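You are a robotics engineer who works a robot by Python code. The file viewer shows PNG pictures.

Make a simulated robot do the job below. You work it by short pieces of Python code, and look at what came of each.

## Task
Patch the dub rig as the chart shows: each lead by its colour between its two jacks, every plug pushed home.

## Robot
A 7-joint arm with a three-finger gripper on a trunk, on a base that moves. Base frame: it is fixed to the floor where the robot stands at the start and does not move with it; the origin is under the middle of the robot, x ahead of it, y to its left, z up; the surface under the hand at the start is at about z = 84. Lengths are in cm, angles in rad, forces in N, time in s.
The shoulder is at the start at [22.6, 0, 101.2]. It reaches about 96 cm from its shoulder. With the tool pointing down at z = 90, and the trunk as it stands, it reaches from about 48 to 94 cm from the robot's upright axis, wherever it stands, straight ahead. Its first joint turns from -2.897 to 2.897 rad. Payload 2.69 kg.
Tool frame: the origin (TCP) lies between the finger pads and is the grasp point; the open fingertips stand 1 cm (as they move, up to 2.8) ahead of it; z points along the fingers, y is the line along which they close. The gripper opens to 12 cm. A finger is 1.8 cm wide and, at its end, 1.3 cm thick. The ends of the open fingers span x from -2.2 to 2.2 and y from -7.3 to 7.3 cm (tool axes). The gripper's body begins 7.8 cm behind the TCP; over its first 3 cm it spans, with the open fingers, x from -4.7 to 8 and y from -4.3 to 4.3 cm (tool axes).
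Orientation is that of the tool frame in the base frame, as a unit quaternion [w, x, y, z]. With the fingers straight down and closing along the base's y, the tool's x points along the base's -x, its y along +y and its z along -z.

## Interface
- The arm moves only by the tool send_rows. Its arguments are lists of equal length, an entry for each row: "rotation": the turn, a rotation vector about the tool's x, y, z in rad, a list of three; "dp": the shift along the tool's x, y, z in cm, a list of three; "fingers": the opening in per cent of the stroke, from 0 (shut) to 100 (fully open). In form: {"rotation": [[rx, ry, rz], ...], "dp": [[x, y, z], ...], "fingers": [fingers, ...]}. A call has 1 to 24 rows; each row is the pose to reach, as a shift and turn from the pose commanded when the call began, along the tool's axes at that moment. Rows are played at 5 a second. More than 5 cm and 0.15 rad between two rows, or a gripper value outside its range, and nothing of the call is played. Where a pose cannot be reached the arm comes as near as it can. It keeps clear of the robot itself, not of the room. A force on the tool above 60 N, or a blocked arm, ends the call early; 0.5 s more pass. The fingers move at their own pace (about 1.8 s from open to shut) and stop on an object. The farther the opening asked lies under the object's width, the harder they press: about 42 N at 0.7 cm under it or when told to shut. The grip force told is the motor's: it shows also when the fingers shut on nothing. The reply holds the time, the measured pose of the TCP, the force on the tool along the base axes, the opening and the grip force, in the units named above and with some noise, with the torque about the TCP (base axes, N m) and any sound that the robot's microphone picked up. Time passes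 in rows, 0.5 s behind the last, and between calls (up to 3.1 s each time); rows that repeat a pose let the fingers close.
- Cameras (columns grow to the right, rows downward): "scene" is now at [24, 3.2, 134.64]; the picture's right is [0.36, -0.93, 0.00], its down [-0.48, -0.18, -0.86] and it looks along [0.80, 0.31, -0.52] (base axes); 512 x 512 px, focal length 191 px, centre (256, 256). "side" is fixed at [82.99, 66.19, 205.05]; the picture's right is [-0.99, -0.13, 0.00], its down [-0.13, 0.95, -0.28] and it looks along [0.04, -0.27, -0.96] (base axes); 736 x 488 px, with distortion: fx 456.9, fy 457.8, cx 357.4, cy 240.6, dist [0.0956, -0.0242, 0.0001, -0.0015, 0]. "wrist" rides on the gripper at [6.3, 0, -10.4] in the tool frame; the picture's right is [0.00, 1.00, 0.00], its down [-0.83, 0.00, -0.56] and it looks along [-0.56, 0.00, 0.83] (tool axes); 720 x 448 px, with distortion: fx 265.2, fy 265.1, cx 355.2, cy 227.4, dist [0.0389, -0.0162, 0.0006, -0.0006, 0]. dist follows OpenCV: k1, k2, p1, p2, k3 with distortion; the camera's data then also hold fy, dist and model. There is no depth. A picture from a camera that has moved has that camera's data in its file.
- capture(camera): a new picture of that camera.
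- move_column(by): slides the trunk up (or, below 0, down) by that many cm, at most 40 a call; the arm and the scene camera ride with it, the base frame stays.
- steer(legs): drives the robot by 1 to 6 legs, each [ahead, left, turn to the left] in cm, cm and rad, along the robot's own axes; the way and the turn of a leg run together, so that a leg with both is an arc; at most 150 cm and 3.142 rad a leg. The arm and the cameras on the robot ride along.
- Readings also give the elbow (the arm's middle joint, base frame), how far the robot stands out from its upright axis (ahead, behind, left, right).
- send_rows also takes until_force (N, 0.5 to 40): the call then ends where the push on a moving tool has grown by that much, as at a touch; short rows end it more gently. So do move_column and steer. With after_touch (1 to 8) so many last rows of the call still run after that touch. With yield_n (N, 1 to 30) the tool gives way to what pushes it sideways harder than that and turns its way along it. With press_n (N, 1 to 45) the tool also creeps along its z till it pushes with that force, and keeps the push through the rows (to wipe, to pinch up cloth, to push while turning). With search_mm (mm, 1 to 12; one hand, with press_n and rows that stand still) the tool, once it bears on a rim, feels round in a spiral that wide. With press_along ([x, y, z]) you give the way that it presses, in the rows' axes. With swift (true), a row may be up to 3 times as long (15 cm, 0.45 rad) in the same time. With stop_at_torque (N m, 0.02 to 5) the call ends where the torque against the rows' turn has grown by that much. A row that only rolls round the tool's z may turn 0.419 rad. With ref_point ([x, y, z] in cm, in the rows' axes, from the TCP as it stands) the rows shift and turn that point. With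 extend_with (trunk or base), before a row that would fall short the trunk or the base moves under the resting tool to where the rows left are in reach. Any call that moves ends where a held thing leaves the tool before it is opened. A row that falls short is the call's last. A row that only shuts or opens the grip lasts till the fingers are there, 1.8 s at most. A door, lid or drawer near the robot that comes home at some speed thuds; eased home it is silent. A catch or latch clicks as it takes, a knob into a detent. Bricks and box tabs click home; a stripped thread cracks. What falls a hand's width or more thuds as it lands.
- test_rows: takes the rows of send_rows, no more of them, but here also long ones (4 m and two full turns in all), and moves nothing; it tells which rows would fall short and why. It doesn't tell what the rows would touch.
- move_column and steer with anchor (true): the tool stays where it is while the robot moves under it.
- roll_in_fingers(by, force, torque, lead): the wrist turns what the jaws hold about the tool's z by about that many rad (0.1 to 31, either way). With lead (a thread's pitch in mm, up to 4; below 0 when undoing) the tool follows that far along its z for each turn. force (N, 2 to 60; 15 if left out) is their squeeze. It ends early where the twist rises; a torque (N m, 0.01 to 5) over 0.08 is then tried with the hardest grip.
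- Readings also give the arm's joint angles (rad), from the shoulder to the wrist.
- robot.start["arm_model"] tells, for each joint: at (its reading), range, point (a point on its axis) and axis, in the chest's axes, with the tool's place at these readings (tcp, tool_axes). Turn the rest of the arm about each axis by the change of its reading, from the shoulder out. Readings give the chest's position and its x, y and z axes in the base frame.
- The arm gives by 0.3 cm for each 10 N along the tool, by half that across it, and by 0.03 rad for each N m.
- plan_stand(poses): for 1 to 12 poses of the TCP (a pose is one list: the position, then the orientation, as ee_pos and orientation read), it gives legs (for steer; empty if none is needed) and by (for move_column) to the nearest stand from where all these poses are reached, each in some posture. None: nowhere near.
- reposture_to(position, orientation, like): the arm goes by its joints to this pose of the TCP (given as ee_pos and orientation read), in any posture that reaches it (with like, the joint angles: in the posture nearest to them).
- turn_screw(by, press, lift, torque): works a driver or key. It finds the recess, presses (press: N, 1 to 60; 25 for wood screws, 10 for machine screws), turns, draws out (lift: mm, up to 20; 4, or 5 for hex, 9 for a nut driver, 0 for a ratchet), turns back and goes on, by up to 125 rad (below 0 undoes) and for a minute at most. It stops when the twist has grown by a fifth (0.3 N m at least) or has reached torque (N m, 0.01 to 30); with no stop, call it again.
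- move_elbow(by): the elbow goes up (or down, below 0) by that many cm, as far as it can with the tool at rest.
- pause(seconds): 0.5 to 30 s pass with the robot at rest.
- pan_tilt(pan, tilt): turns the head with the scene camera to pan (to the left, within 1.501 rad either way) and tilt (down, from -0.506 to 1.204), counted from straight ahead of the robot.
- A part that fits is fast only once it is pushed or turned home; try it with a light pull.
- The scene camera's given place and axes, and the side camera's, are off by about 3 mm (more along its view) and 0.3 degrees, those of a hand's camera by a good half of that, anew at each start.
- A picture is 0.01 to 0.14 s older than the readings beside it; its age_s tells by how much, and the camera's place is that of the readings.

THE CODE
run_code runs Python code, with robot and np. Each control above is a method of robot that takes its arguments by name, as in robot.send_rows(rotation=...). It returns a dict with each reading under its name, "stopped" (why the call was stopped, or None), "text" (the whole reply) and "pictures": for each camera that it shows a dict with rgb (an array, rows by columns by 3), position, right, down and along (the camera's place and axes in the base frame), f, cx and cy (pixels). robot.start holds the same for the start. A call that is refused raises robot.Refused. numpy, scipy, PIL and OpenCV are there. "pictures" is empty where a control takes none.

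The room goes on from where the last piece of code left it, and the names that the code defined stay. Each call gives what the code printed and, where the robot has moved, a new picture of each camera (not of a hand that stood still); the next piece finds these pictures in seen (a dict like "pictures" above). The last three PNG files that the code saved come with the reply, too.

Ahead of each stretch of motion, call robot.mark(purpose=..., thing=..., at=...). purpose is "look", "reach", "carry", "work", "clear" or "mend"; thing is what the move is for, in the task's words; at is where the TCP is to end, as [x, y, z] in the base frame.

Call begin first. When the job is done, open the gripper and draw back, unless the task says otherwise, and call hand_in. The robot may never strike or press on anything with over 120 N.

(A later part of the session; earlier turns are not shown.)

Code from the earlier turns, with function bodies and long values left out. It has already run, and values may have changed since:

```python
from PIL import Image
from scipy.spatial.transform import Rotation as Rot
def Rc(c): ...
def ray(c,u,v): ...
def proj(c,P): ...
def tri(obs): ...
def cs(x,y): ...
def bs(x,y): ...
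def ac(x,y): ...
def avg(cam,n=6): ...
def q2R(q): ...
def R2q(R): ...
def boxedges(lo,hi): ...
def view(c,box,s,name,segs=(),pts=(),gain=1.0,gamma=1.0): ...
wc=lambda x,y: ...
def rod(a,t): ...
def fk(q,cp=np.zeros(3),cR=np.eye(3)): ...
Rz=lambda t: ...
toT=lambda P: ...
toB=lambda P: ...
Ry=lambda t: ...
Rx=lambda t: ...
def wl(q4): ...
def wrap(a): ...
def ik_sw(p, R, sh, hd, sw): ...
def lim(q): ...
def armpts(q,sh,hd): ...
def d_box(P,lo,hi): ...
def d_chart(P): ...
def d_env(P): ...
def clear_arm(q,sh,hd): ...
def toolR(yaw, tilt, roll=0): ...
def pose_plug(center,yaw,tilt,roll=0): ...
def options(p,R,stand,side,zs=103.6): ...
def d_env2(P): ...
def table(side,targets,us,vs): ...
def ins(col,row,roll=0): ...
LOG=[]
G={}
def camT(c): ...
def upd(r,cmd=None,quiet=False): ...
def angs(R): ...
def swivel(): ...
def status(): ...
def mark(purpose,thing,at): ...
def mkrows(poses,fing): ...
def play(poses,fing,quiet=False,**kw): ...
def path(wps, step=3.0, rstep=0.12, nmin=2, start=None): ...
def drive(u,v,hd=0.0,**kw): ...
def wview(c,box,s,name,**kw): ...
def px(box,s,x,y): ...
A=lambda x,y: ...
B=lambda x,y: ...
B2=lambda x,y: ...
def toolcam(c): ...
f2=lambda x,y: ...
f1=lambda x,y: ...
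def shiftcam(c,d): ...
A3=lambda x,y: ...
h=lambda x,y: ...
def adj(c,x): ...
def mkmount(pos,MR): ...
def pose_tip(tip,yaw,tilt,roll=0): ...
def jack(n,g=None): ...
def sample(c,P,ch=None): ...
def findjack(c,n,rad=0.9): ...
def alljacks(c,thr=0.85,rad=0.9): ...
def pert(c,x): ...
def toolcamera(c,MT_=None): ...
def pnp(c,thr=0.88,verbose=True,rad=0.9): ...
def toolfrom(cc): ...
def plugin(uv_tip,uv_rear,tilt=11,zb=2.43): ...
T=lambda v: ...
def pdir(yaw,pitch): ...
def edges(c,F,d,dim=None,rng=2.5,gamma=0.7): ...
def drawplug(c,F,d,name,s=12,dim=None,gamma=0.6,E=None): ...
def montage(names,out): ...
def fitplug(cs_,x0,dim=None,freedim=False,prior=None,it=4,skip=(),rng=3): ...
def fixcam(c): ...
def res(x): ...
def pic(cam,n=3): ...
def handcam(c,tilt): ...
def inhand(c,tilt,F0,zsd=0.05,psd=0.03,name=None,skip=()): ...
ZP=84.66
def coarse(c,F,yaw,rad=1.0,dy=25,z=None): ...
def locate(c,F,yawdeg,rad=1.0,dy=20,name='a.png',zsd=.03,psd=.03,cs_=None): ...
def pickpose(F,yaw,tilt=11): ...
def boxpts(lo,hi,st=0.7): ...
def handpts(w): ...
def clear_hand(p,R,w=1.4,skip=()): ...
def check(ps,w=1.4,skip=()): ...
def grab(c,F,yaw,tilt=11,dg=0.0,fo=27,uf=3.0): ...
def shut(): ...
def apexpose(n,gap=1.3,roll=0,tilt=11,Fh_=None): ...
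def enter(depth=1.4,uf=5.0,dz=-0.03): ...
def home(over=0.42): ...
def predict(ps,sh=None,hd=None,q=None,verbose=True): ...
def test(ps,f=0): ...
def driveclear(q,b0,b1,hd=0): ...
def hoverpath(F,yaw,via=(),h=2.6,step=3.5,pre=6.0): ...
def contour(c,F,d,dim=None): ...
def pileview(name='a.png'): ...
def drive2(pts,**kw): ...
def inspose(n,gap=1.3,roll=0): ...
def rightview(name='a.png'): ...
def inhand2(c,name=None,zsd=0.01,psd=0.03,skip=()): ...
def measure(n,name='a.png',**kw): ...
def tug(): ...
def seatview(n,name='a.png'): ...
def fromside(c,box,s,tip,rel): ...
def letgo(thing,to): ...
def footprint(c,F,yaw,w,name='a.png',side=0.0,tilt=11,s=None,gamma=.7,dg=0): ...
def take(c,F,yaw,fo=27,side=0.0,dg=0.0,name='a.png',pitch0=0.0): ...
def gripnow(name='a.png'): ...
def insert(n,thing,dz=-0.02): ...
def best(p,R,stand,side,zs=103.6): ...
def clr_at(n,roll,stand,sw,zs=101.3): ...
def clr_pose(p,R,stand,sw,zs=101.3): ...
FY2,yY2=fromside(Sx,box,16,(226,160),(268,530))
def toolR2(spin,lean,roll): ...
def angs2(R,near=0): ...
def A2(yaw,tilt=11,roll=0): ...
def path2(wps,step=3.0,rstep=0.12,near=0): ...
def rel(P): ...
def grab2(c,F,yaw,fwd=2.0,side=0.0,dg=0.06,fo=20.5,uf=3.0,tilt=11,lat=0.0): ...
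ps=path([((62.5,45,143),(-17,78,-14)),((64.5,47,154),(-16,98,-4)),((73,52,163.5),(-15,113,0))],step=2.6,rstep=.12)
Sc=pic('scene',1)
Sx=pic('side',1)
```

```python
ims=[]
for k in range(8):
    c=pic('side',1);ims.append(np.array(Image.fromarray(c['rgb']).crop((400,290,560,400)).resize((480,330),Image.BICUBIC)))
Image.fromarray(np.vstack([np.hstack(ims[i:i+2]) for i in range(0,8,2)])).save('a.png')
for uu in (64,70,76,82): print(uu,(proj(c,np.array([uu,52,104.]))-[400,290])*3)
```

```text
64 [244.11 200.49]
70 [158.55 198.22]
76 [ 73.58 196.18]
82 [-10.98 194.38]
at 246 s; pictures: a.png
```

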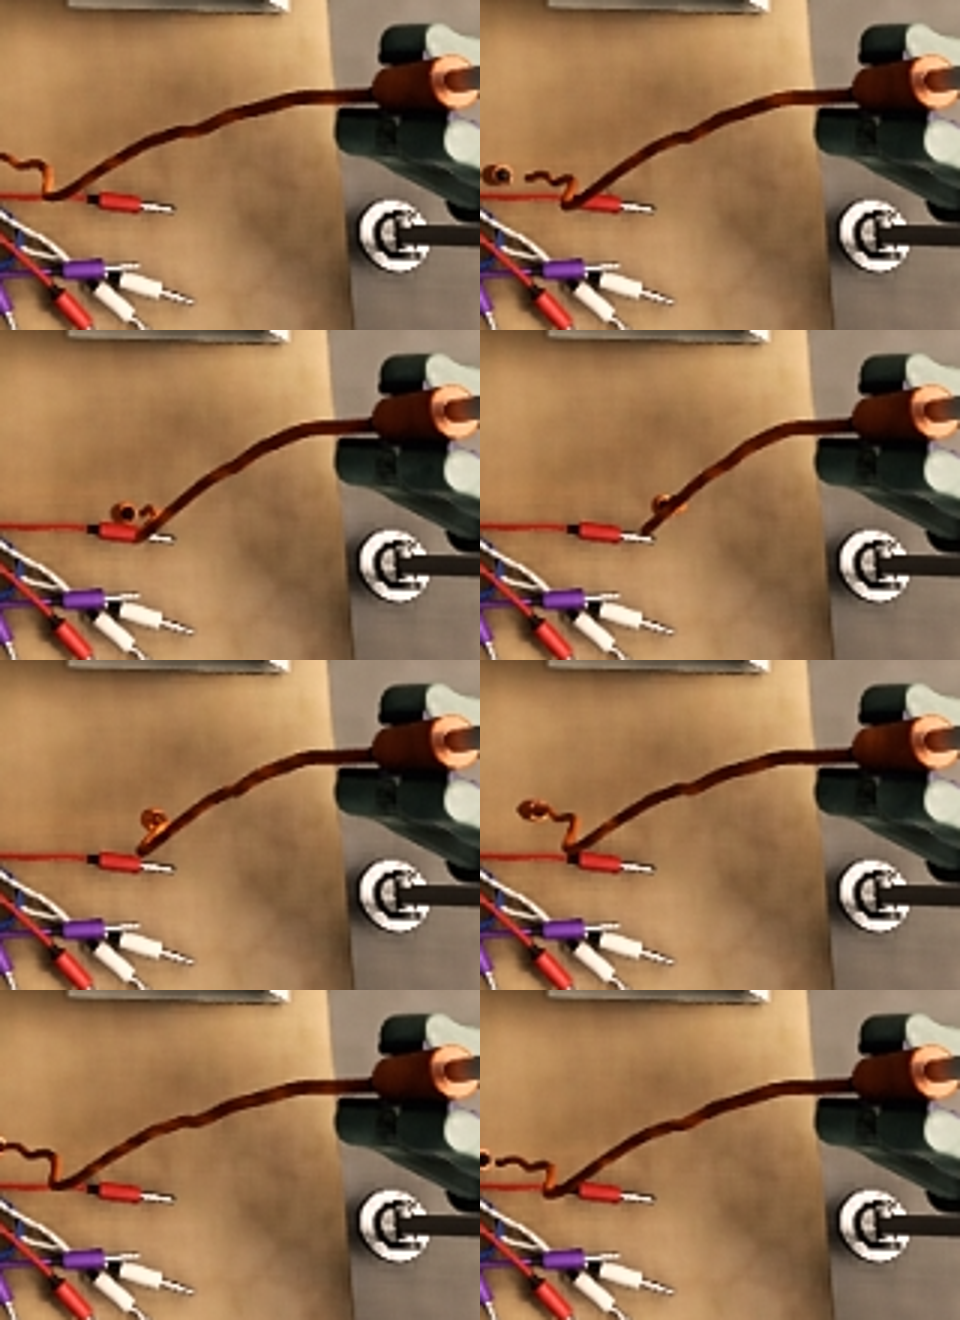

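```python
upd(robot.pause(seconds=8),(G['pc'],G['Rc']),True)
def swing(box,n=6,name='a.png',s=3):
    ims=[]
    for k in range(n):
        c=pic('side',1);im=Image.fromarray(c['rgb']).crop(box);ims.append(np.array(im.resize((im.width*s,im.height*s),Image.BICUBIC)))
    Image.fromarray(np.vstack([np.hstack(ims[i:i+2]) for i in range(0,n,2)])).save(name)
swing((380,290,560,400),8)
```

```text
at 260 s; pictures: scene, wrist, side, a.png
```

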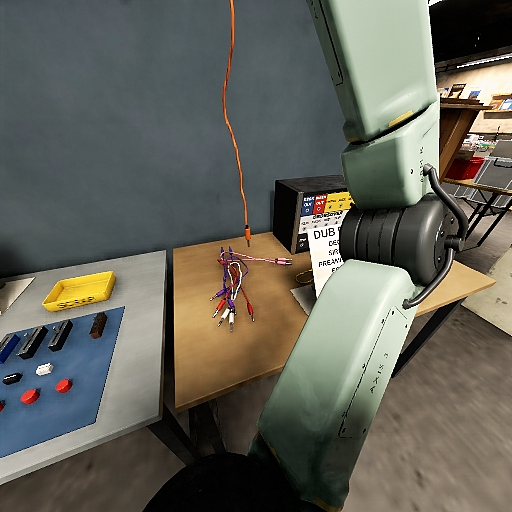

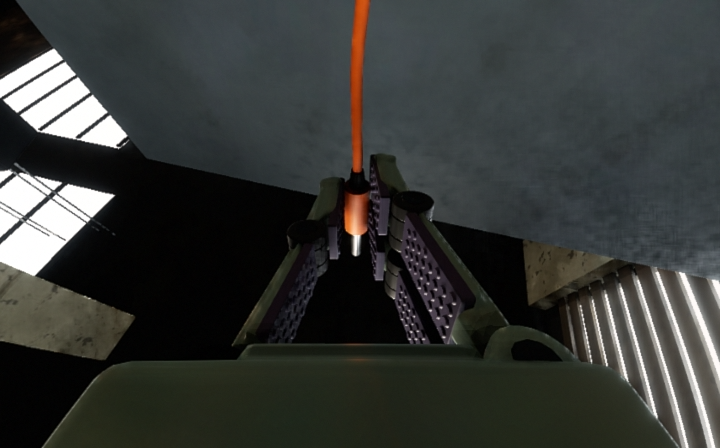

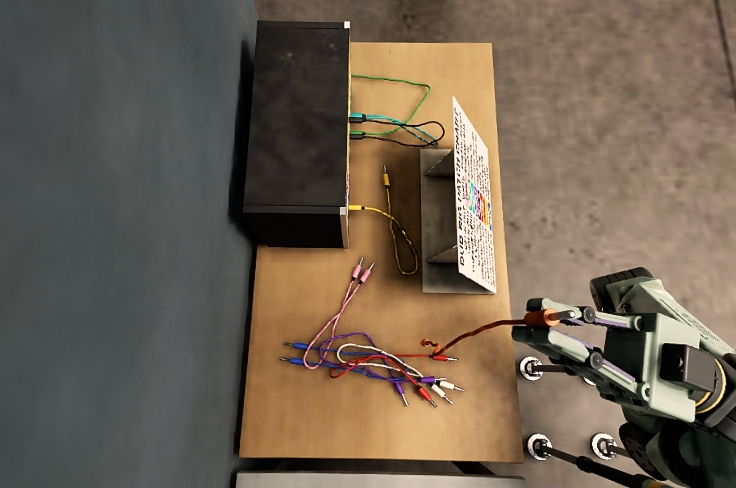

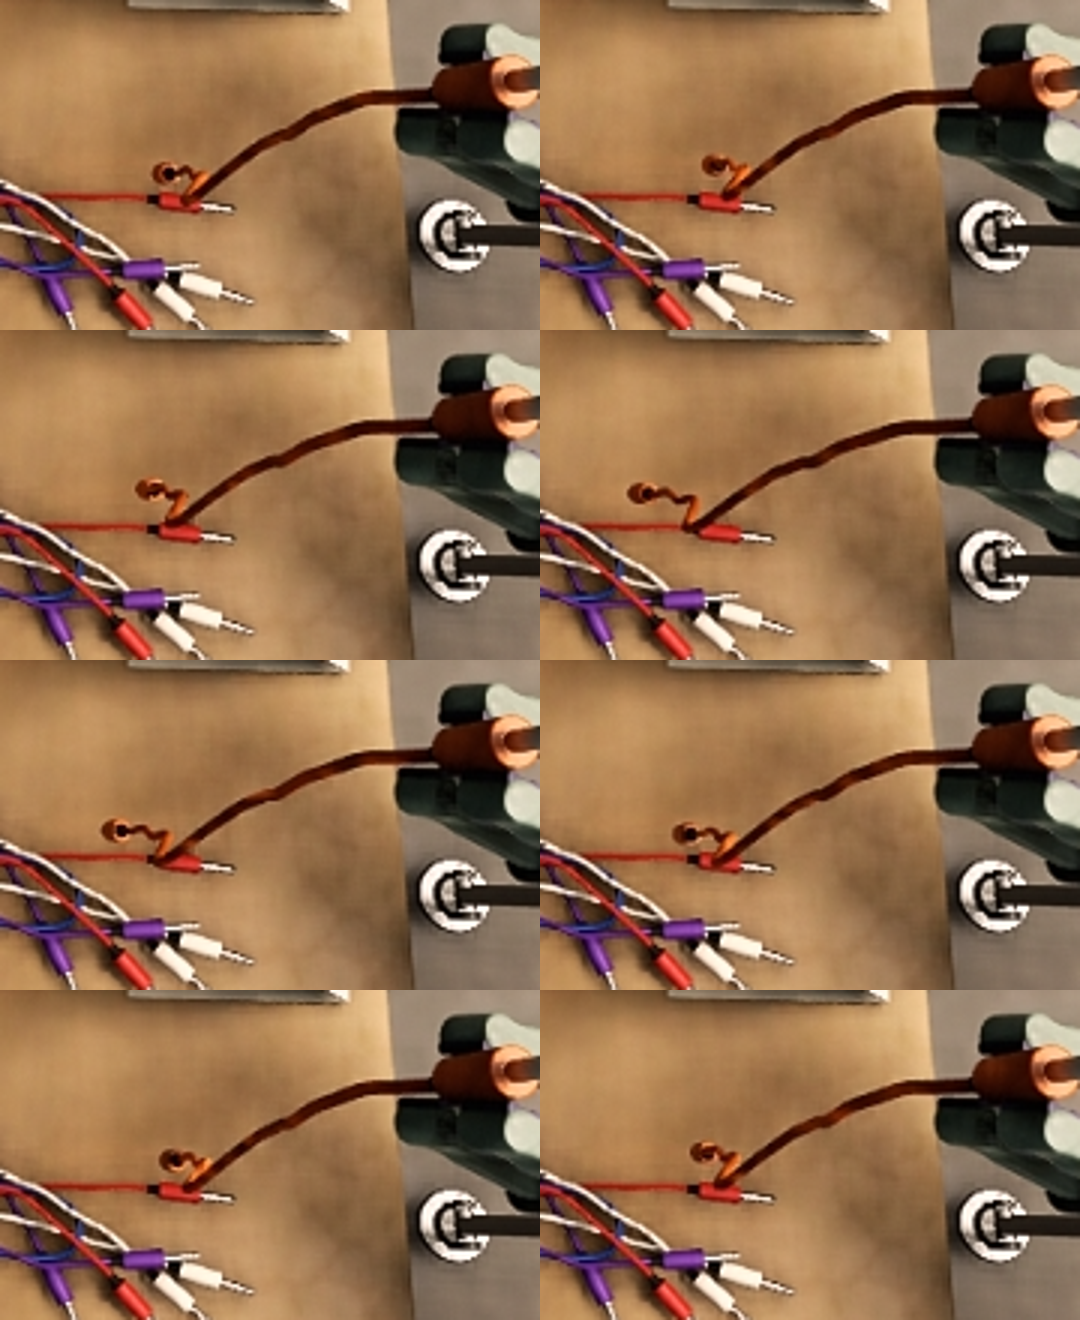

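```python
driveclear(G['q'],G['base'],(12,-18))
drive(12,-18,0)
Sc=pic('scene',1);Sx=pic('side',3)
segs=[((u_,-42,84),(u_,10,84),(0,255,255)) for u_ in (60,70,80,90)]+[((52,v_,84),(93,v_,84),(0,255,255)) for v_ in (-40,-30,-20,-10,0)]
view(Sx,(335,30,505,220),5,'a.png',segs,gamma=.8)
view(Sc,(90,180,340,440),4,'b.png',segs,gamma=.8)
```

```text
drive clearance arm/hand [17.43 40.05]
t=270.1 stop=None p=[ 78.7  -34.4  163.51] ang=[-15.56 112.8   -0.11] err=[0. 0. 0.] w=1.44 gf=41.8 F=[ 0.55 -0.47 -1.  ] M=[ 0.    0.04 -0.04]
   q=[ 1.09  2.12 -0.43  1.43 -2.41  1.18 -2.52] sw=-124 E=[ 49.09 -43.66 122.73] W=[ 57.81 -28.56 154.43] sh=[ 34.61 -18.51 101.14] hd=-0.005 clr=17.4
at 271 s; pictures: scene, wrist, side, a.png, b.png
```

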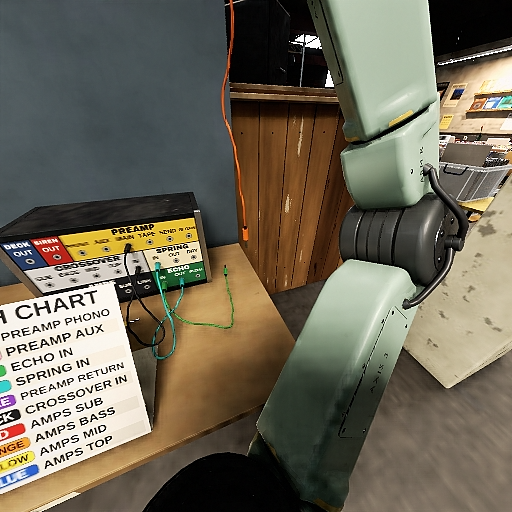

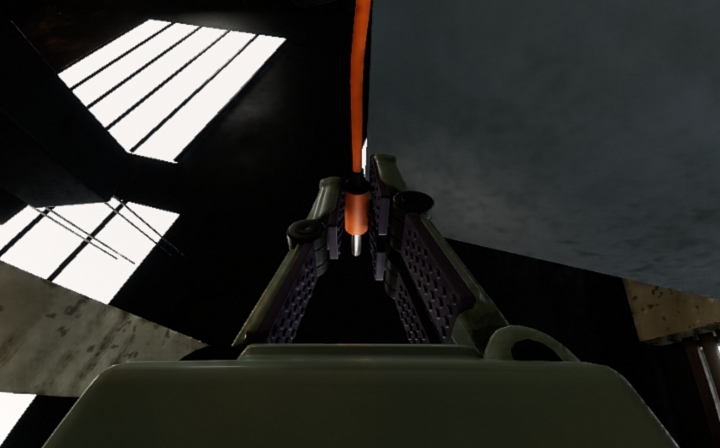

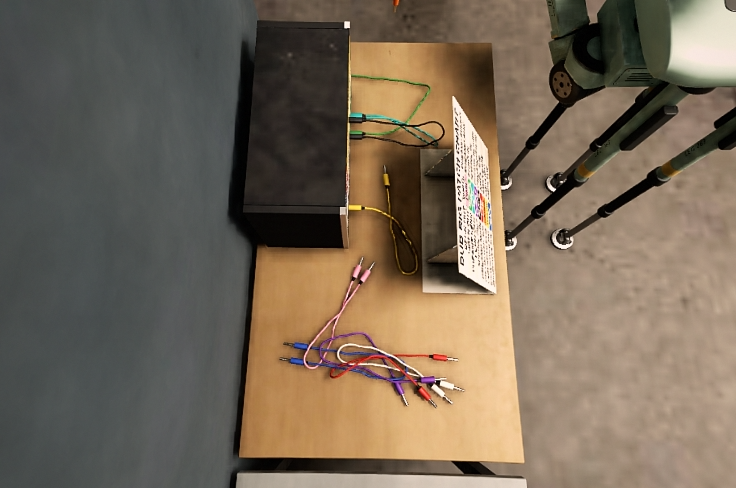

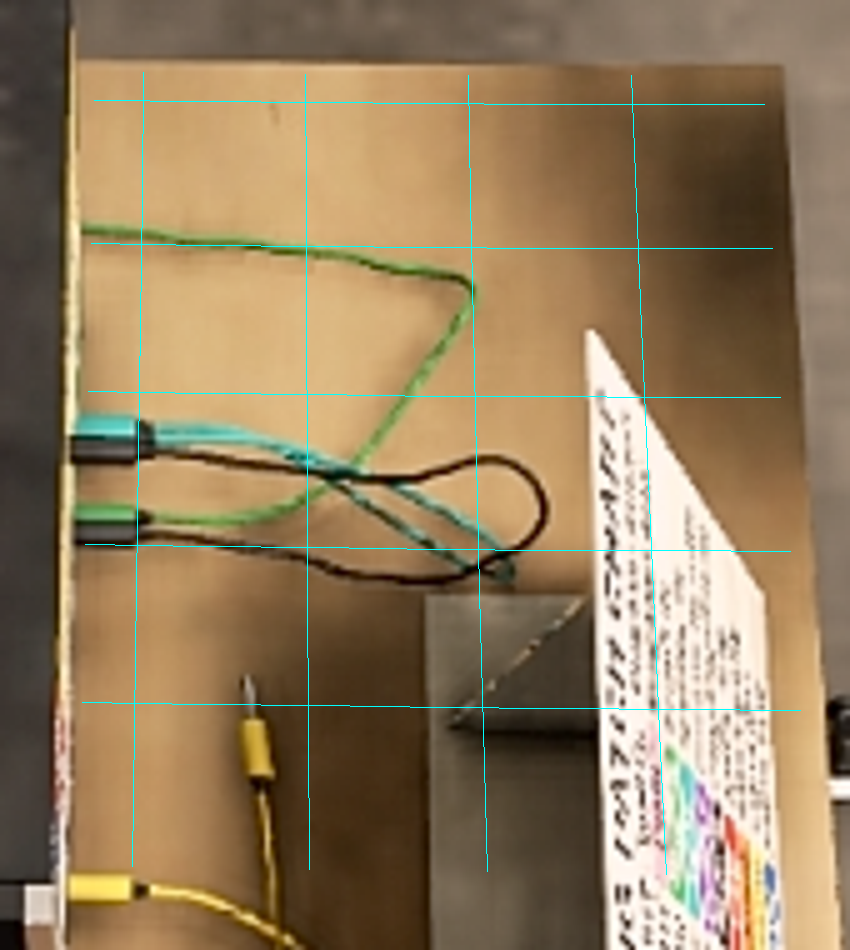

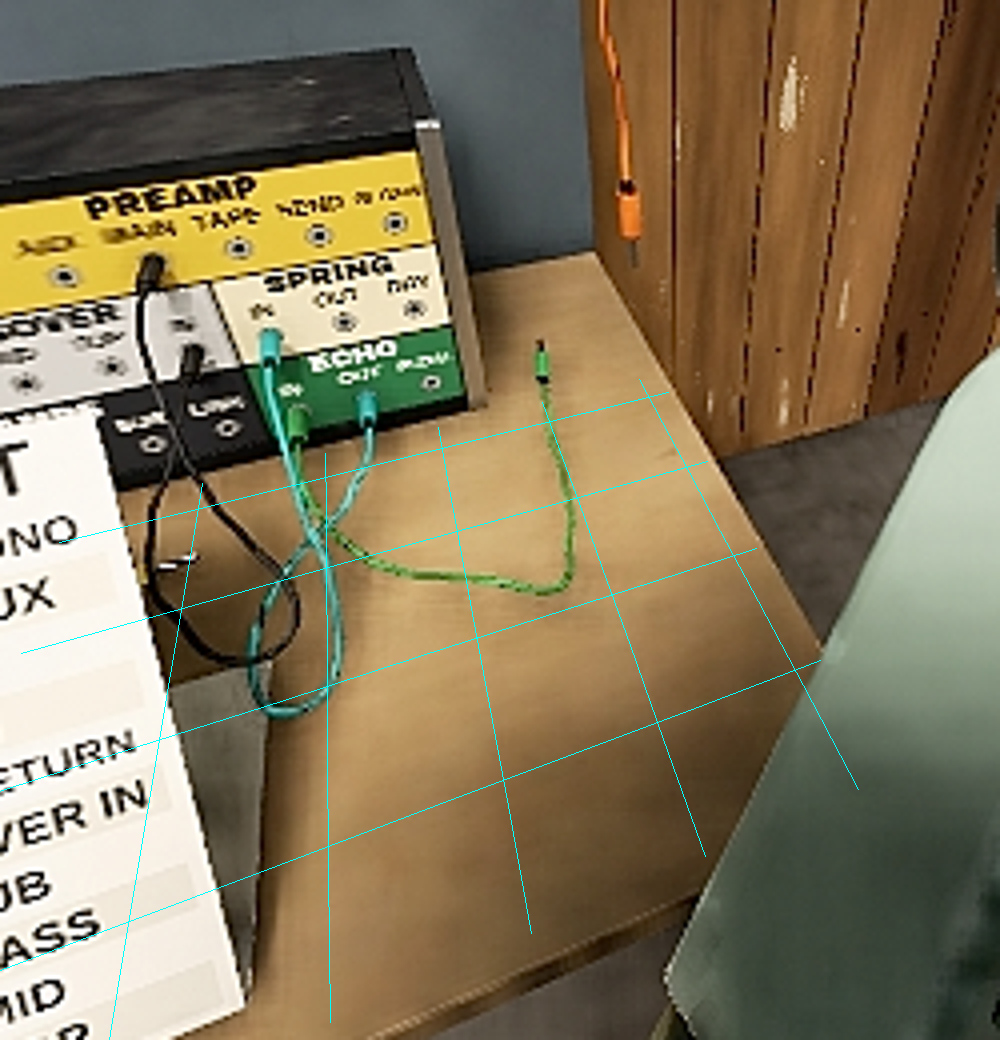

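```python
Sc=pic('scene',4);Sx=pic('side',4)
b1_=(335,30,505,220);b2_=(90,180,340,440)
def curve3(cA,ptsA,cB,ptsB):
    # for each point of A, nearest ray of polyline B
    PB=np.array(ptsB,float);t=np.linspace(0,len(PB)-1,300);QB=np.stack([np.interp(t,np.arange(len(PB)),PB[:,i]) for i in (0,1)],1)
    RB=[ray(cB,*q) for q in QB];out=[]
    for a in ptsA:
        o,r=ray(cA,*a);c_=[]
        for o2,r2 in RB:
            n=np.cross(r,r2);d=abs((o2-o)@n)/np.linalg.norm(n);s=np.cross(o2-o,r2)@n/(n@n);c_.append((d,o+s*r))
        d=np.array([x[0] for x in c_]);loc=[i for i in range(len(d)) if d[i]<0.6 and d[i]==d[max(0,i-15):i+16].min()]
        out.append([np.round(c_[i][1],1) for i in loc] or ('none',round(d.min(),1),np.round(c_[d.argmin()][1],1)))
    return out
A=[px(b1_,5,*p) for p in [(200,458),(300,472),(400,478),(490,458),(546,510),(490,565),(420,580),(320,562),(220,542)]]
B=[px(b2_,4,*p) for p in [(146,295),(142,350),(160,420),(185,465),(230,520),(285,575),(297,615),(275,655),(235,663),(195,640),(155,595),(150,550),(165,490),(180,440),(188,390)]]
for o in curve3(Sx,A,Sc,B): print(o)
```

```text
[array([ 87. ,  -3.5, 104.7])]
[array([ 81.9,  -4. , 102.7]), array([ 81.8,  -5.3, 100.5])]
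[array([76.4, -6.2, 98.4]), array([ 76.6,  -5.1, 100.3])]
[array([ 70.9, -10. ,  93.9]), array([ 72.2,  -5.6, 101.4])]
[array([67.7, -8. , 92.2]), array([68.8, -4.8, 97.8])]
[array([70.2, -6.4, 88.9]), array([71. , -3.8, 93.6])]
[array([73.6, -7.4, 85.2]), array([74.9, -2.4, 94.7])]
[array([79.8, -5.9, 90. ]), array([80.3, -2.8, 95.7])]
[array([85.8, -2.3, 98.7]), array([85.7, -3.4, 96.6])]
at 271 s; pictures: none, as the robot has not moved
```

```python
def shaped(ps,n=7):
    P=np.array([G['pc']]*n+[p for p,R in ps]+[ps[-1][0]]*(n-1));Rs=[G['Rc']]*n+[R for p,R in ps]+[ps[-1][1]]*(n-1)
    return [(P[i:i+n].mean(0),Rot.from_matrix(Rs[i:i+n]).mean().as_matrix()) for i in range(1,len(P)-n+1)]
psA=shaped(path([((75,-16,163.5),(0,110,0)),((75.3,1.0,162),(12,104,0))],step=3.2))
print(len(psA));o=predict(psA);test(psA,0)
pt,at=inspose('b3',1.7,-8);print(pt,at)
wps=[((75.3,1.2,152),(14,98,0)),((75.5,4,144),(18,90,0)),((76.5,14,135),(24,72,0)),((79,24,124),(28,52,0)),((83,21,110),(18,30,-4)),((84.5,12,98),(5,19,-8)),(pt,at)]
psB=path(wps,step=3.0,start=(psA[-1][0],(12,104,0)))
check(psB)
for st in [(12,-18),(16,-19),(20,-20)]:
    sh=np.array([st[0]+22.6,st[1],101.2]);print(st)
    q0=predict(psA,sh=sh,hd=0,verbose=False)[-1][0]
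    o=predict(psB,sh=sh,hd=0,q=q0);print([round(x[2],1) for x in o])
for stand in [(12,-18,0),(20,-20,0),(23,-22,0)]:
    print(stand,[[clr_pose(*pickpose((uu,4,ZP),-90),stand,-sw) for sw in (78,)] for uu in (76,78,80)])
```

```text
19
pred q_end [-0.34  2.08 -0.21  1.38 -0.07 -1.66  0.16] sw [-124, -123, -127, -133, -133, -154, -153] -153 min clr 6.6 min lim 0.02
every row is in reach
[85.64  7.54 90.52] (0, 16.38300159829406, -8)
n 31 {'rig': (5.0, 30), 'chart': (2.5, 24), 'b2': (2.8, 29), 'wrist-chart': 9.9}
(12, -18)
pred q_end [-1.2   1.3   1.01  1.77 -1.12 -1.94 -0.29] sw [-153, -157, -193, -199, -222, -235, -237] -237 min clr -4.5 min lim 0.02
[np.float64(5.6), np.float64(3.7), np.float64(1.6), np.float64(-0.4), np.float64(-2.1), np.float64(-3.4), np.float64(-1.5), np.float64(0.2), np.float64(1.9), np.float64(3.3), np.float64(4.7), np.float64(5.3), np.float64(5.9), np.float64(6.5), np.float64(6.4), np.float64(6.6), np.float64(7.3), np.float64(8.1), np.float64(8.3), np.float64(8.4), np.float64(7.2), np.float64(6.0), np.float64(4.2), np.float64(2.8), np.float64(1.4), np.float64(-0.3), np.float64(-1.8), np.float64(-3.5), np.float64(-4.5), np.float64(-4.4), np.float64(-4.5)]
(16, -19)
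pred q_end [-1.32  1.3   1.03  1.88 -1.18 -1.94 -0.3 ] sw [-148, -172, -193, -201, -225, -237, -238] -238 min clr -4.6 min lim 0.02
[np.float64(4.7), np.float64(3.0), np.float64(1.1), np.float64(-0.7), np.float64(-2.2), np.float64(-1.6), np.float64(-0.2), np.float64(1.5), np.float64(2.8), np.float64(4.1), np.float64(4.8), np.float64(5.9), np.float64(6.3), np.float64(6.1), np.float64(6.4), np.float64(6.4), np.float64(7.0), np.float64(7.8), np.float64(8.0), np.float64(8.1), np.float64(7.3), np.float64(5.8), np.float64(4.3), np.float64(2.7), np.float64(1.3), np.float64(-0.3), np.float64(-1.9), np.float64(-3.5), np.float64(-4.5), np.float64(-4.3), np.float64(-4.6)]
(20, -20)
pred q_end [-1.44  1.3   1.05  1.98 -1.25 -1.94 -0.31] sw [-144, -172, -192, -202, -225, -238, -240] -240 min clr -4.6 min lim 0.02
[np.float64(3.8), np.float64(2.3), np.float64(0.6), np.float64(-0.6), np.float64(-1.3), np.float64(-0.6), np.float64(0.6), np.float64(1.8), np.float64(2.9), np.float64(4.0), np.float64(5.0), np.float64(5.9), np.float64(6.0), np.float64(6.2), np.float64(6.2), np.float64(6.6), np.float64(7.1), np.float64(7.3), np.float64(8.0), np.float64(8.1), np.float64(7.0), np.float64(5.5), np.float64(4.0), np.float64(2.7), np.float64(1.4), np.float64(-0.3), np.float64(-1.8), np.float64(-3.4), np.float64(-4.5), np.float64(-4.3), np.float64(-4.6)]
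(12, -18, 0) [[(10.6, -1.7, 0.29, 0.27)], [(10.2, -0.9, 0.29, 0.26)], [(9.7, -0.2, 0.28, 0.24)]]
(20, -20, 0) [[(10.2, 2.0, 0.3, 0.23)], [(10.1, 3.5, 0.3, 0.23)], [(10.1, 4.4, 0.3, 0.23)]]
(23, -22, 0) [[(7.0, 2.0, 0.31, 0.17)], [(6.9, 4.0, 0.3, 0.17)], [(6.9, 6.0, 0.3, 0.18)]]
at 271 s; pictures: scene, wrist, side
```

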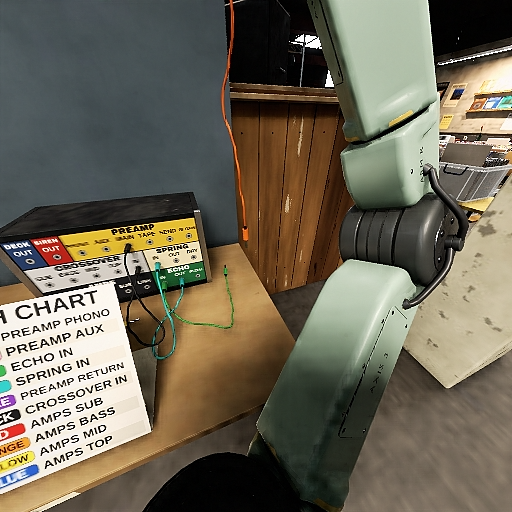

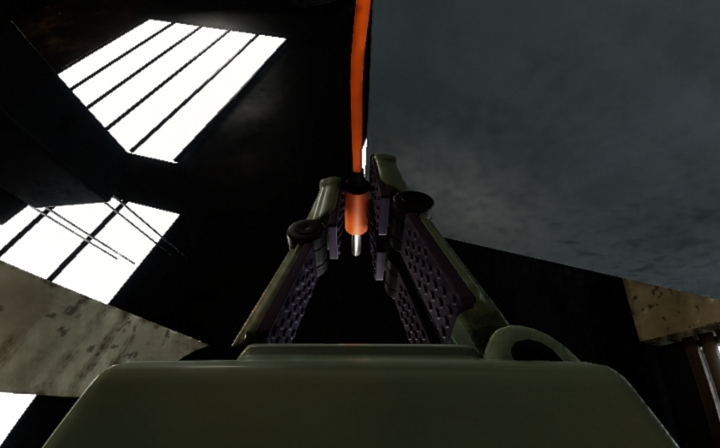

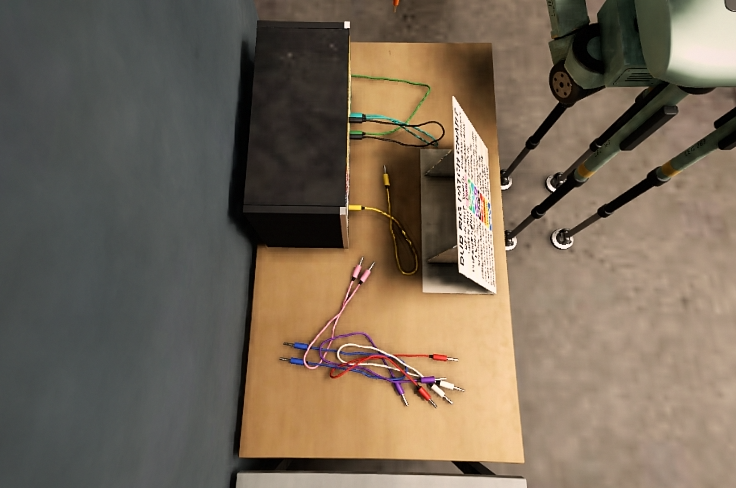

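```python
def showpred(o):
    print('sw',[round(np.degrees(x[1])) for x in o]);print('clr',[round(float(x[2]),1) for x in o]);print('q5',[round(float(x[0][4]),1) for x in o]);print('lim',[round(float(lim(x[0])),2) for x in o])
psA=shaped(path([((76.5,-17,163.5),(8,110,0)),((76,0.3,162),(31,104,0))],step=3.2))
print(len(psA));o=predict(psA);showpred(o)
wps=[((75.8,0.3,152),(31,96,0)),((76,3,144),(33,86,0)),((77,13,135),(40,68,0)),((80.5,23,124),(38,46,-3)),((84.5,20,110),(18,24,-8)),((85.3,12,98),(4,17.5,-9)),(pt,at)]
psB=path(wps,step=3.0,start=(psA[-1][0],(31,104,0)))
check(psB)
for st in [(12,-18),(20,-20)]:
    sh=np.array([st[0]+22.6,st[1],101.2]);print(st)
    q0=predict(psA,sh=sh,hd=0,verbose=False)[-1][0]
    o=predict(psB,sh=sh,hd=0,q=q0);showpred(o)
```

```text
19
pred q_end [ 0.27  2.14 -0.34  1.39 -2.32  1.36 -2.63] sw [-124, -124, -126, -130, -133, -133, -133] -133 min clr 16.4 min lim 0.02
sw [-124, -124, -124, -124, -124, -124, -126, -127, -129, -130, -132, -133, -133, -133, -133, -133, -133, -133, -133]
clr [17.4, 17.4, 17.4, 17.4, 17.4, 17.4, 17.4, 17.4, 17.4, 17.4, 17.4, 17.4, 17.4, 17.4, 17.4, 17.3, 16.8, 16.5, 16.4]
q5 [-2.4, -2.4, -2.4, -2.4, -2.4, -2.3, -2.3, -2.3, -2.3, -2.3, -2.3, -2.3, -2.3, -2.3, -2.3, -2.3, -2.3, -2.3, -2.3]
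lim [0.04, 0.04, 0.04, 0.04, 0.03, 0.02, 0.02, 0.02, 0.02, 0.02, 0.02, 0.02, 0.02, 0.02, 0.02, 0.02, 0.02, 0.02, 0.02]
n 31 {'rig': (5.0, 30), 'chart': (4.1, 25), 'b2': (2.7, 29), 'wrist-chart': 9.9}
(12, -18)
pred q_end [ 0.32  1.39 -1.11  1.77 -1.93  1.85 -1.84] sw [-133, -132, -124, -115, -115, -115, -115] -115 min clr -2.5 min lim 0.05
sw [-133, -133, -133, -133, -133, -132, -130, -129, -127, -126, -124, -121, -118, -117, -115, -115, -115, -115, -115, -115, -115, -115, -115, -115, -115, -115, -115, -115, -115, -115, -115]
clr [16.4, 16.1, 15.9, 15.9, 15.5, 15.2, 14.6, 13.8, 12.5, 11.0, 9.4, 8.2, 7.0, 5.4, 3.9, 2.3, 1.1, 0.2, -0.6, -1.4, -2.0, -2.5, -2.5, -1.9, -1.1, -0.4, 0.2, 0.9, 1.6, 2.4, 2.7]
q5 [-2.3, -2.3, -2.3, -2.3, -2.2, -2.2, -2.2, -2.1, -2.1, -2.1, -2.1, -2.0, -2.0, -2.0, -2.0, -2.0, -2.0, -2.0, -1.9, -1.9, -1.9, -1.9, -1.9, -1.9, -1.9, -1.9, -1.9, -1.9, -1.9, -1.9, -1.9]
lim [0.05, 0.09, 0.14, 0.18, 0.22, 0.25, 0.27, 0.28, 0.29, 0.29, 0.28, 0.27, 0.26, 0.25, 0.25, 0.23, 0.22, 0.19, 0.16, 0.13, 0.11, 0.09, 0.09, 0.09, 0.09, 0.1, 0.11, 0.12, 0.13, 0.15, 0.15]
(20, -20)
pred q_end [ 0.3   1.39 -1.12  1.98 -1.88  1.92 -1.61] sw [-151, -139, -124, -118, -112, -114, -114] -114 min clr -0.8 min lim 0.02
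sw [-151, -151, -151, -151, -147, -139, -133, -130, -127, -126, -124, -123, -120, -118, -118, -118, -118, -117, -115, -114, -112, -112, -112, -112, -112, -114, -114, -114, -114, -114, -114]
clr [6.3, 5.5, 4.7, 4.2, 5.1, 6.8, 7.8, 7.6, 7.3, 6.4, 5.3, 4.2, 3.5, 2.3, 0.9, -0.3, -0.8, -0.2, 0.3, 1.0, 1.9, 2.7, 3.3, 3.7, 4.0, 4.3, 4.6, 4.6, 4.7, 4.6, 4.4]
q5 [-2.7, -2.7, -2.7, -2.7, -2.6, -2.5, -2.4, -2.3, -2.2, -2.2, -2.2, -2.2, -2.1, -2.1, -2.1, -2.1, -2.1, -2.0, -2.0, -1.9, -1.8, -1.8, -1.8, -1.8, -1.8, -1.8, -1.8, -1.8, -1.8, -1.9, -1.9]
lim [0.06, 0.1, 0.13, 0.06, 0.03, 0.03, 0.03, 0.02, 0.03, 0.03, 0.03, 0.02, 0.03, 0.04, 0.03, 0.03, 0.03, 0.04, 0.03, 0.03, 0.03, 0.03, 0.03, 0.03, 0.04, 0.02, 0.04, 0.05, 0.07, 0.08, 0.09]
at 271 s; pictures: none, as the robot has not moved
```

```python
def sweep(ps,st,ev=3):
    for i in range(0,len(ps),ev):
        p,R=ps[i];row=[]
        for sw in (70,80,90,100,110,120,130):
            c=clr_pose(p,R,(st[0],st[1],0),-sw)
            row.append('  -  ' if c is None or c[2]<0.0 else f'{min(c[0],c[1]):5.1f}')
        print(i,np.round(p,0),' '.join(row))
for st in [(12,-18),(19,-21)]:
    print(st);sweep(psB,st)
# how the real elbow moved in earlier lay-downs
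for L in LOG:
    if L['base'][1]<0 and L['p'][2]>100:
        E,W,_,_=armpts(L['q'],L['sh'],L['hd']);A=W-L['sh'];A/=np.linalg.norm(A);up=np.array([0,0,1.])-A*A[2];up/=np.linalg.norm(up)
        print(L['t'],np.round(L['p']),np.round(angs(L['R'])),round(np.degrees(np.arctan2((E-L['sh'])@np.cross(up,A),(E-L['sh'])@up))),np.round(L['q'],2))
```

```text
(12, -18)
0 [ 76.   0. 161.]   -     -     -     -     -     -    17.4
3 [ 76.   0. 153.]   -     -     -    17.5  17.5  17.3  17.0
6 [ 76.   3. 144.]   -     -    17.5  17.5  17.3  16.8  14.7
9 [ 77.   9. 138.]   -     -    17.5  17.3  16.7  13.2   9.3
12 [ 78.  16. 133.]   -     -    16.8  13.6  10.1   6.3   2.4
15 [ 80.  22. 127.]   -     -    11.0   7.6   4.2   0.6  -2.9
18 [ 82.  22. 119.]   -    10.1   7.3   4.3   1.1  -2.1  -5.2
21 [ 84.  20. 111.]   -     6.6   4.2   1.5  -1.1  -3.6   -  
24 [ 85.  16. 103.]   6.4   4.4   2.5   0.7  -0.6  -1.2   -  
27 [85. 11. 96.]   3.4   2.3   1.4   0.8   0.8   1.2   -  
30 [86.  8. 91.]   1.1   1.0   1.3   1.7   2.4   3.0   -  
(19, -21)
0 [ 76.   0. 161.]   -     -     -     -     -     -    12.6
3 [ 76.   0. 153.]   -     -     -    13.5  13.5  13.5  11.8
6 [ 76.   3. 144.]   -     -    13.5  13.5  13.5  13.0   9.5
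9 [ 77.   9. 138.]   -     -    13.5  13.5  12.5   9.1   5.4
12 [ 78.  16. 133.]   -     -    13.5  10.6   7.4   3.9   -  
15 [ 80.  22. 127.]   -     -     8.8   5.9   2.7  -0.4   -  
18 [ 82.  22. 119.]   -     9.2   6.8   4.2   1.7  -0.5   -  
21 [ 84.  20. 111.]   -     7.9   5.9   4.1   2.5   -     -  
24 [ 85.  16. 103.]   8.0   6.6   5.3   4.2   3.5   -     -  
27 [85. 11. 96.]   5.4   4.8   4.4   4.2   4.2   -     -  
30 [86.  8. 91.]   3.6   3.7   4.0   4.4   4.6   3.7   -  
33.1 [ 86.  -3. 107.] [ 0. 11. -0.] -81 [ 0.64  2.05 -1.27  1.53 -1.25  1.75 -2.15]
36.7 [ 89.  -4. 107.] [-0. 11. -0.] -82 [ 0.58  2.04 -1.31  1.42 -1.28  1.76 -2.21]
38.4 [ 91.  -3. 107.] [ 0. 10.  0.] -82 [ 0.53  2.04 -1.34  1.34 -1.3   1.77 -2.26]
39.1 [ 91.  -3. 107.] [-0. 11. -0.] -82 [ 0.55  2.04 -1.33  1.36 -1.3   1.76 -2.25]
39.9 [ 91.  -3. 107.] [-0. 11. -0.] -82 [ 0.55  2.04 -1.33  1.36 -1.3   1.76 -2.25]
42.6 [ 76. -27. 118.] [-33.  22.  -1.] -92 [ 1.24  2.06 -0.85  1.71 -1.3   2.   -1.91]
86.1 [ 77. -34. 162.] [-19. 112.   0.] -137 [ 1.15  2.03 -0.35  1.46 -2.43  1.2  -2.62]
94.2 [ 73. -28. 122.] [ 4. 57.  0.] -131 [ 1.45  1.63 -0.48  2.07 -1.55  1.67 -2.56]
109.8 [ 76. -26. 118.] [-5. 24. -0.] -100 [ 1.35  1.96 -0.8   1.74 -1.26  1.88 -2.42]
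153.3 [ 75. -33. 164.] [-18. 114.   0.] -128 [ 1.17  2.1  -0.4   1.45 -2.41  1.16 -2.54]
161.7 [ 70. -31. 123.] [ 2. 58. -0.] -136 [ 1.48  1.63 -0.42  2.08 -1.51  1.7  -2.56]
190.9 [ 81.  -8. 111.] [-25.  11.   0.] -79 [ 0.8   2.13 -1.18  1.61 -1.17  1.85 -1.75]
194.0 [ 81.  -8. 111.] [-25.  11.   0.] -75 [ 0.78  2.16 -1.03  1.86 -1.02  1.86 -1.42]
214.4 [ 82. -31. 120.] [-105.   -5.  -32.] -103 [ 1.38  1.95 -0.64  1.9  -1.27  1.87 -0.58]
270.1 [ 79. -34. 164.] [-16. 113.  -0.] -124 [ 1.09  2.12 -0.43  1.43 -2.41  1.18 -2.52]
at 271 s; pictures: none, as the robot has not moved
```

```python
psA=shaped(path([((75.5,-17,163.5),(8,110,0)),((75.8,0.6,161),(29,104,0))],step=3.2))
test(psA,0)
play(psA,0)
def tips(n=6,box=(350,70,450,200),s=4,name='a.png',zs=(100,)):
    ims=[]
    for k in range(n):
        c=pic('side',1);segs=[((u_,-6,zs[0]),(u_,10,zs[0]),(0,255,255)) for u_ in (74,78,82)]+[((72,v_,zs[0]),(84,v_,zs[0]),(0,255,255)) for v_ in (-4,0,4,8)]
        view(c,box,s,'tmp.png',segs,gamma=.75);ims.append(np.array(Image.open('tmp.png')))
    import os;os.remove('tmp.png')
    Image.fromarray(np.vstack([np.hstack(ims[i:i+3]) for i in range(0,n,3)])).save(name)
tips(zs=(99,))
```

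```text
every row is in reach
t=275.0 stop=None p=[ 75.57   0.71 161.1 ] ang=[ 29.5  103.98  -0.12] err=[-0.23  0.11  0.1 ] w=1.44 gf=42.1 F=[ 1.08 -0.23 -1.2 ] M=[ 0.03 -0.02  0.01]
   q=[ 0.37  2.16 -0.4   1.44 -2.26  1.32 -2.53] sw=-123 E=[ 61.33 -27.59 123.8 ] W=[ 55.84 -10.67 155.3 ] sh=[ 34.68 -18.64 101.04] hd=-0.005 clr=17.3
    {"joints allow a turn about the tool's z of": [5.934, -0.349]}
at 276 s; pictures: scene, wrist, side, a.png
```

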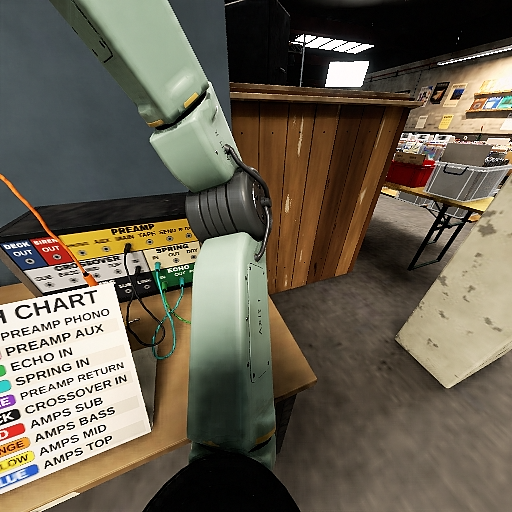

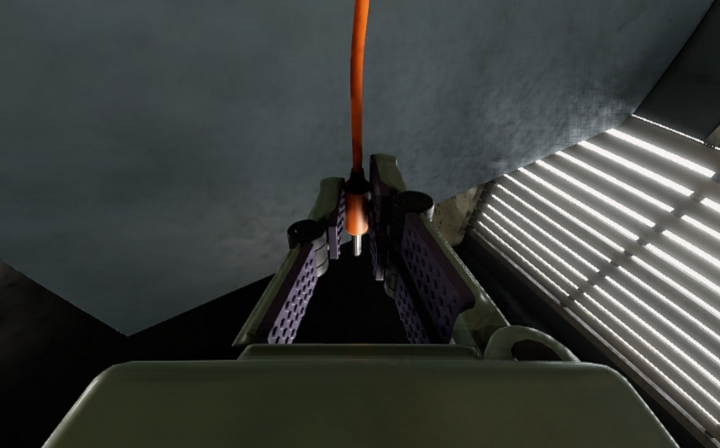

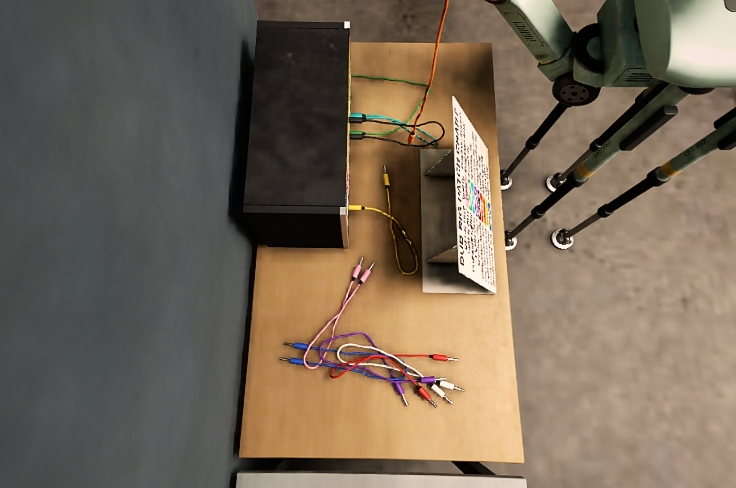

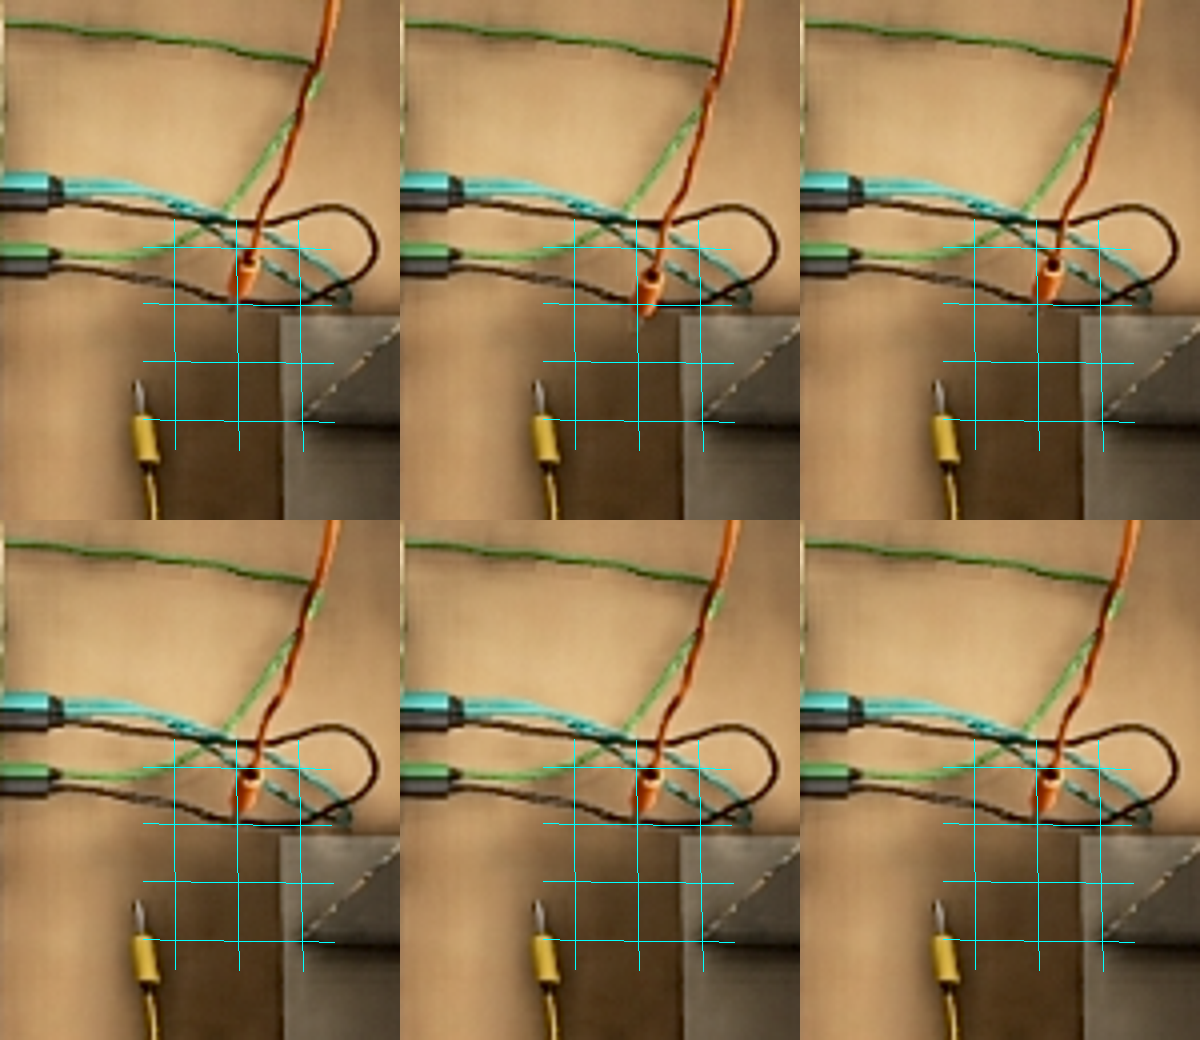

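```python
ps=path([((75.8,0.9,149),(30,95,0)),((75.9,3,144.5),(32,89,0)),((76.2,8,140.5),(35,80,0)),((76.6,13,136),(38,71,0))],step=2.2)
o=predict(ps);test(ps,0)
play(ps,0)
Sx=pic('side',3);view(Sx,(345,110,465,290),5,'a.png',gamma=.7)
```

```text
pred q_end [ 0.23  1.96 -0.63  1.72 -2.    1.62 -2.36] sw [-123, -123, -123, -123, -120, -117, -114, -111] -111 min clr 12.0 min lim 0.02
every row is in reach
t=279.6 stop=None p=[ 76.51  13.12 136.02] ang=[38.29 70.98 -0.05] err=[-0.09  0.12  0.02] w=1.44 gf=42.0 F=[ 0.4  -0.05 -0.1 ] M=[ 0.    0.01 -0.01]
   q=[ 0.24  1.96 -0.62  1.73 -2.    1.62 -2.36] sw=-111 E=[ 66.55 -24.36 117.24] W=[ 59.06  -0.81 143.65] sh=[ 34.7  -18.62 101.09] hd=-0.005 clr=12.1
    {"joints allow a turn about the tool's z of": [5.585, -0.698]}
at 280 s; pictures: scene, wrist, side, a.png
```

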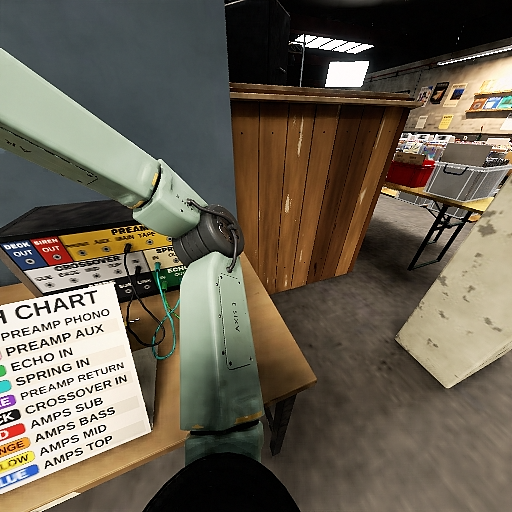

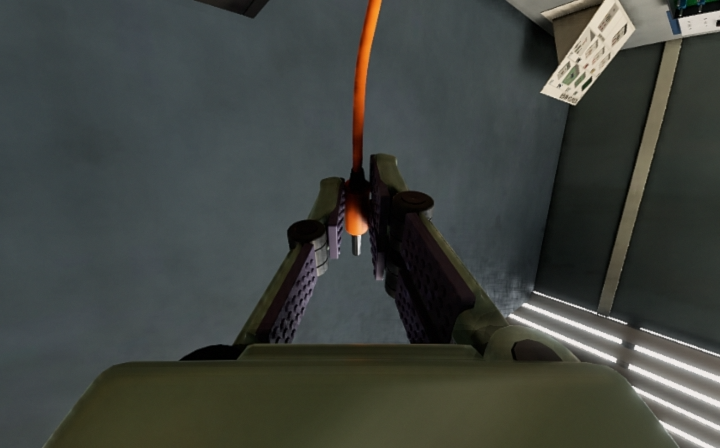

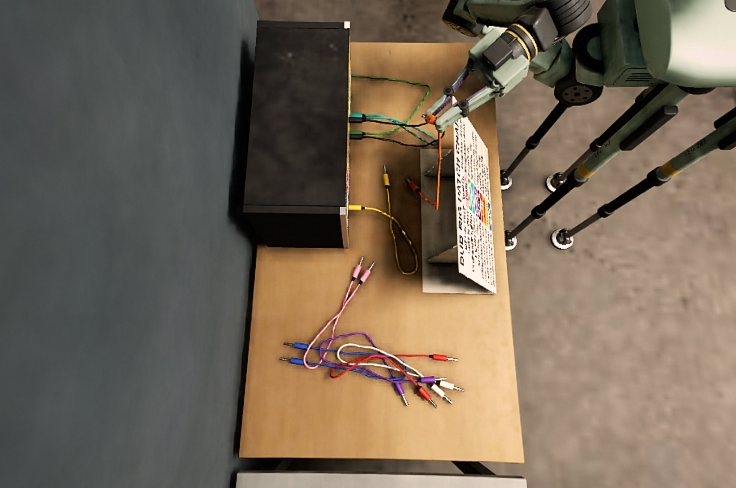

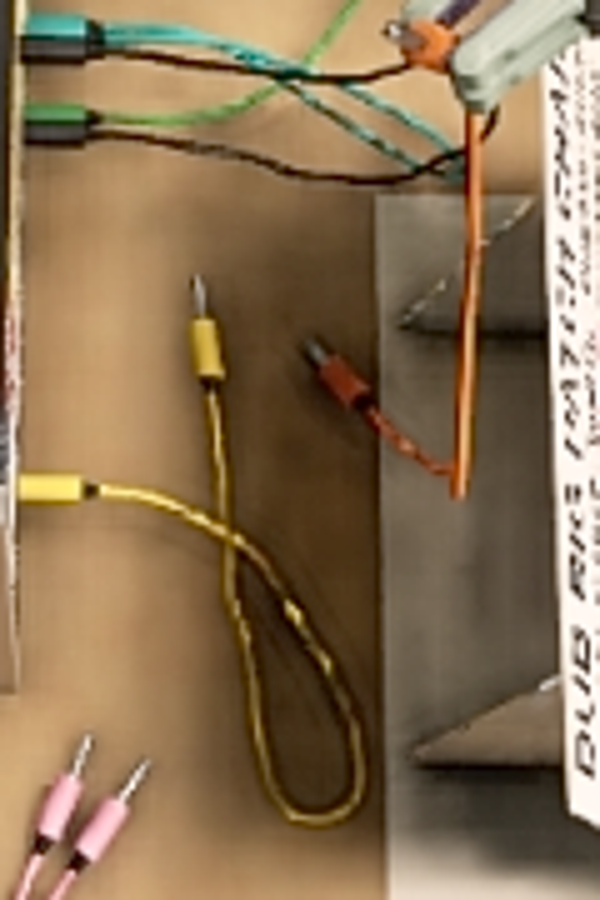

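```python
driveclear(G['q'],G['base'],(20.5,-20))
drive(20.5,-20,0)
Sx=pic('side',3);view(Sx,(345,110,465,290),5,'a.png',gamma=.7)
Sc=pic('scene',3);view(Sc,(0,200,200,440),4,'b.png',gamma=.7)
```

```text
drive clearance arm/hand [11.47 20.35]
t=281.2 stop=None p=[ 85.12  11.49 136.  ] ang=[38.62 71.06 -0.08] err=[0. 0. 0.] w=1.44 gf=41.6 F=[-1.28  0.25 -0.2 ] M=[ 0.01 -0.01  0.  ]
   q=[ 0.24  1.96 -0.62  1.73 -2.    1.62 -2.36] sw=-111 E=[ 75.25 -26.05 117.29] W=[ 67.69  -2.49 143.67] sh=[ 43.4  -20.31 101.14] hd=-0.005 clr=11.8
at 282 s; pictures: scene, wrist, side, a.png, b.png
```

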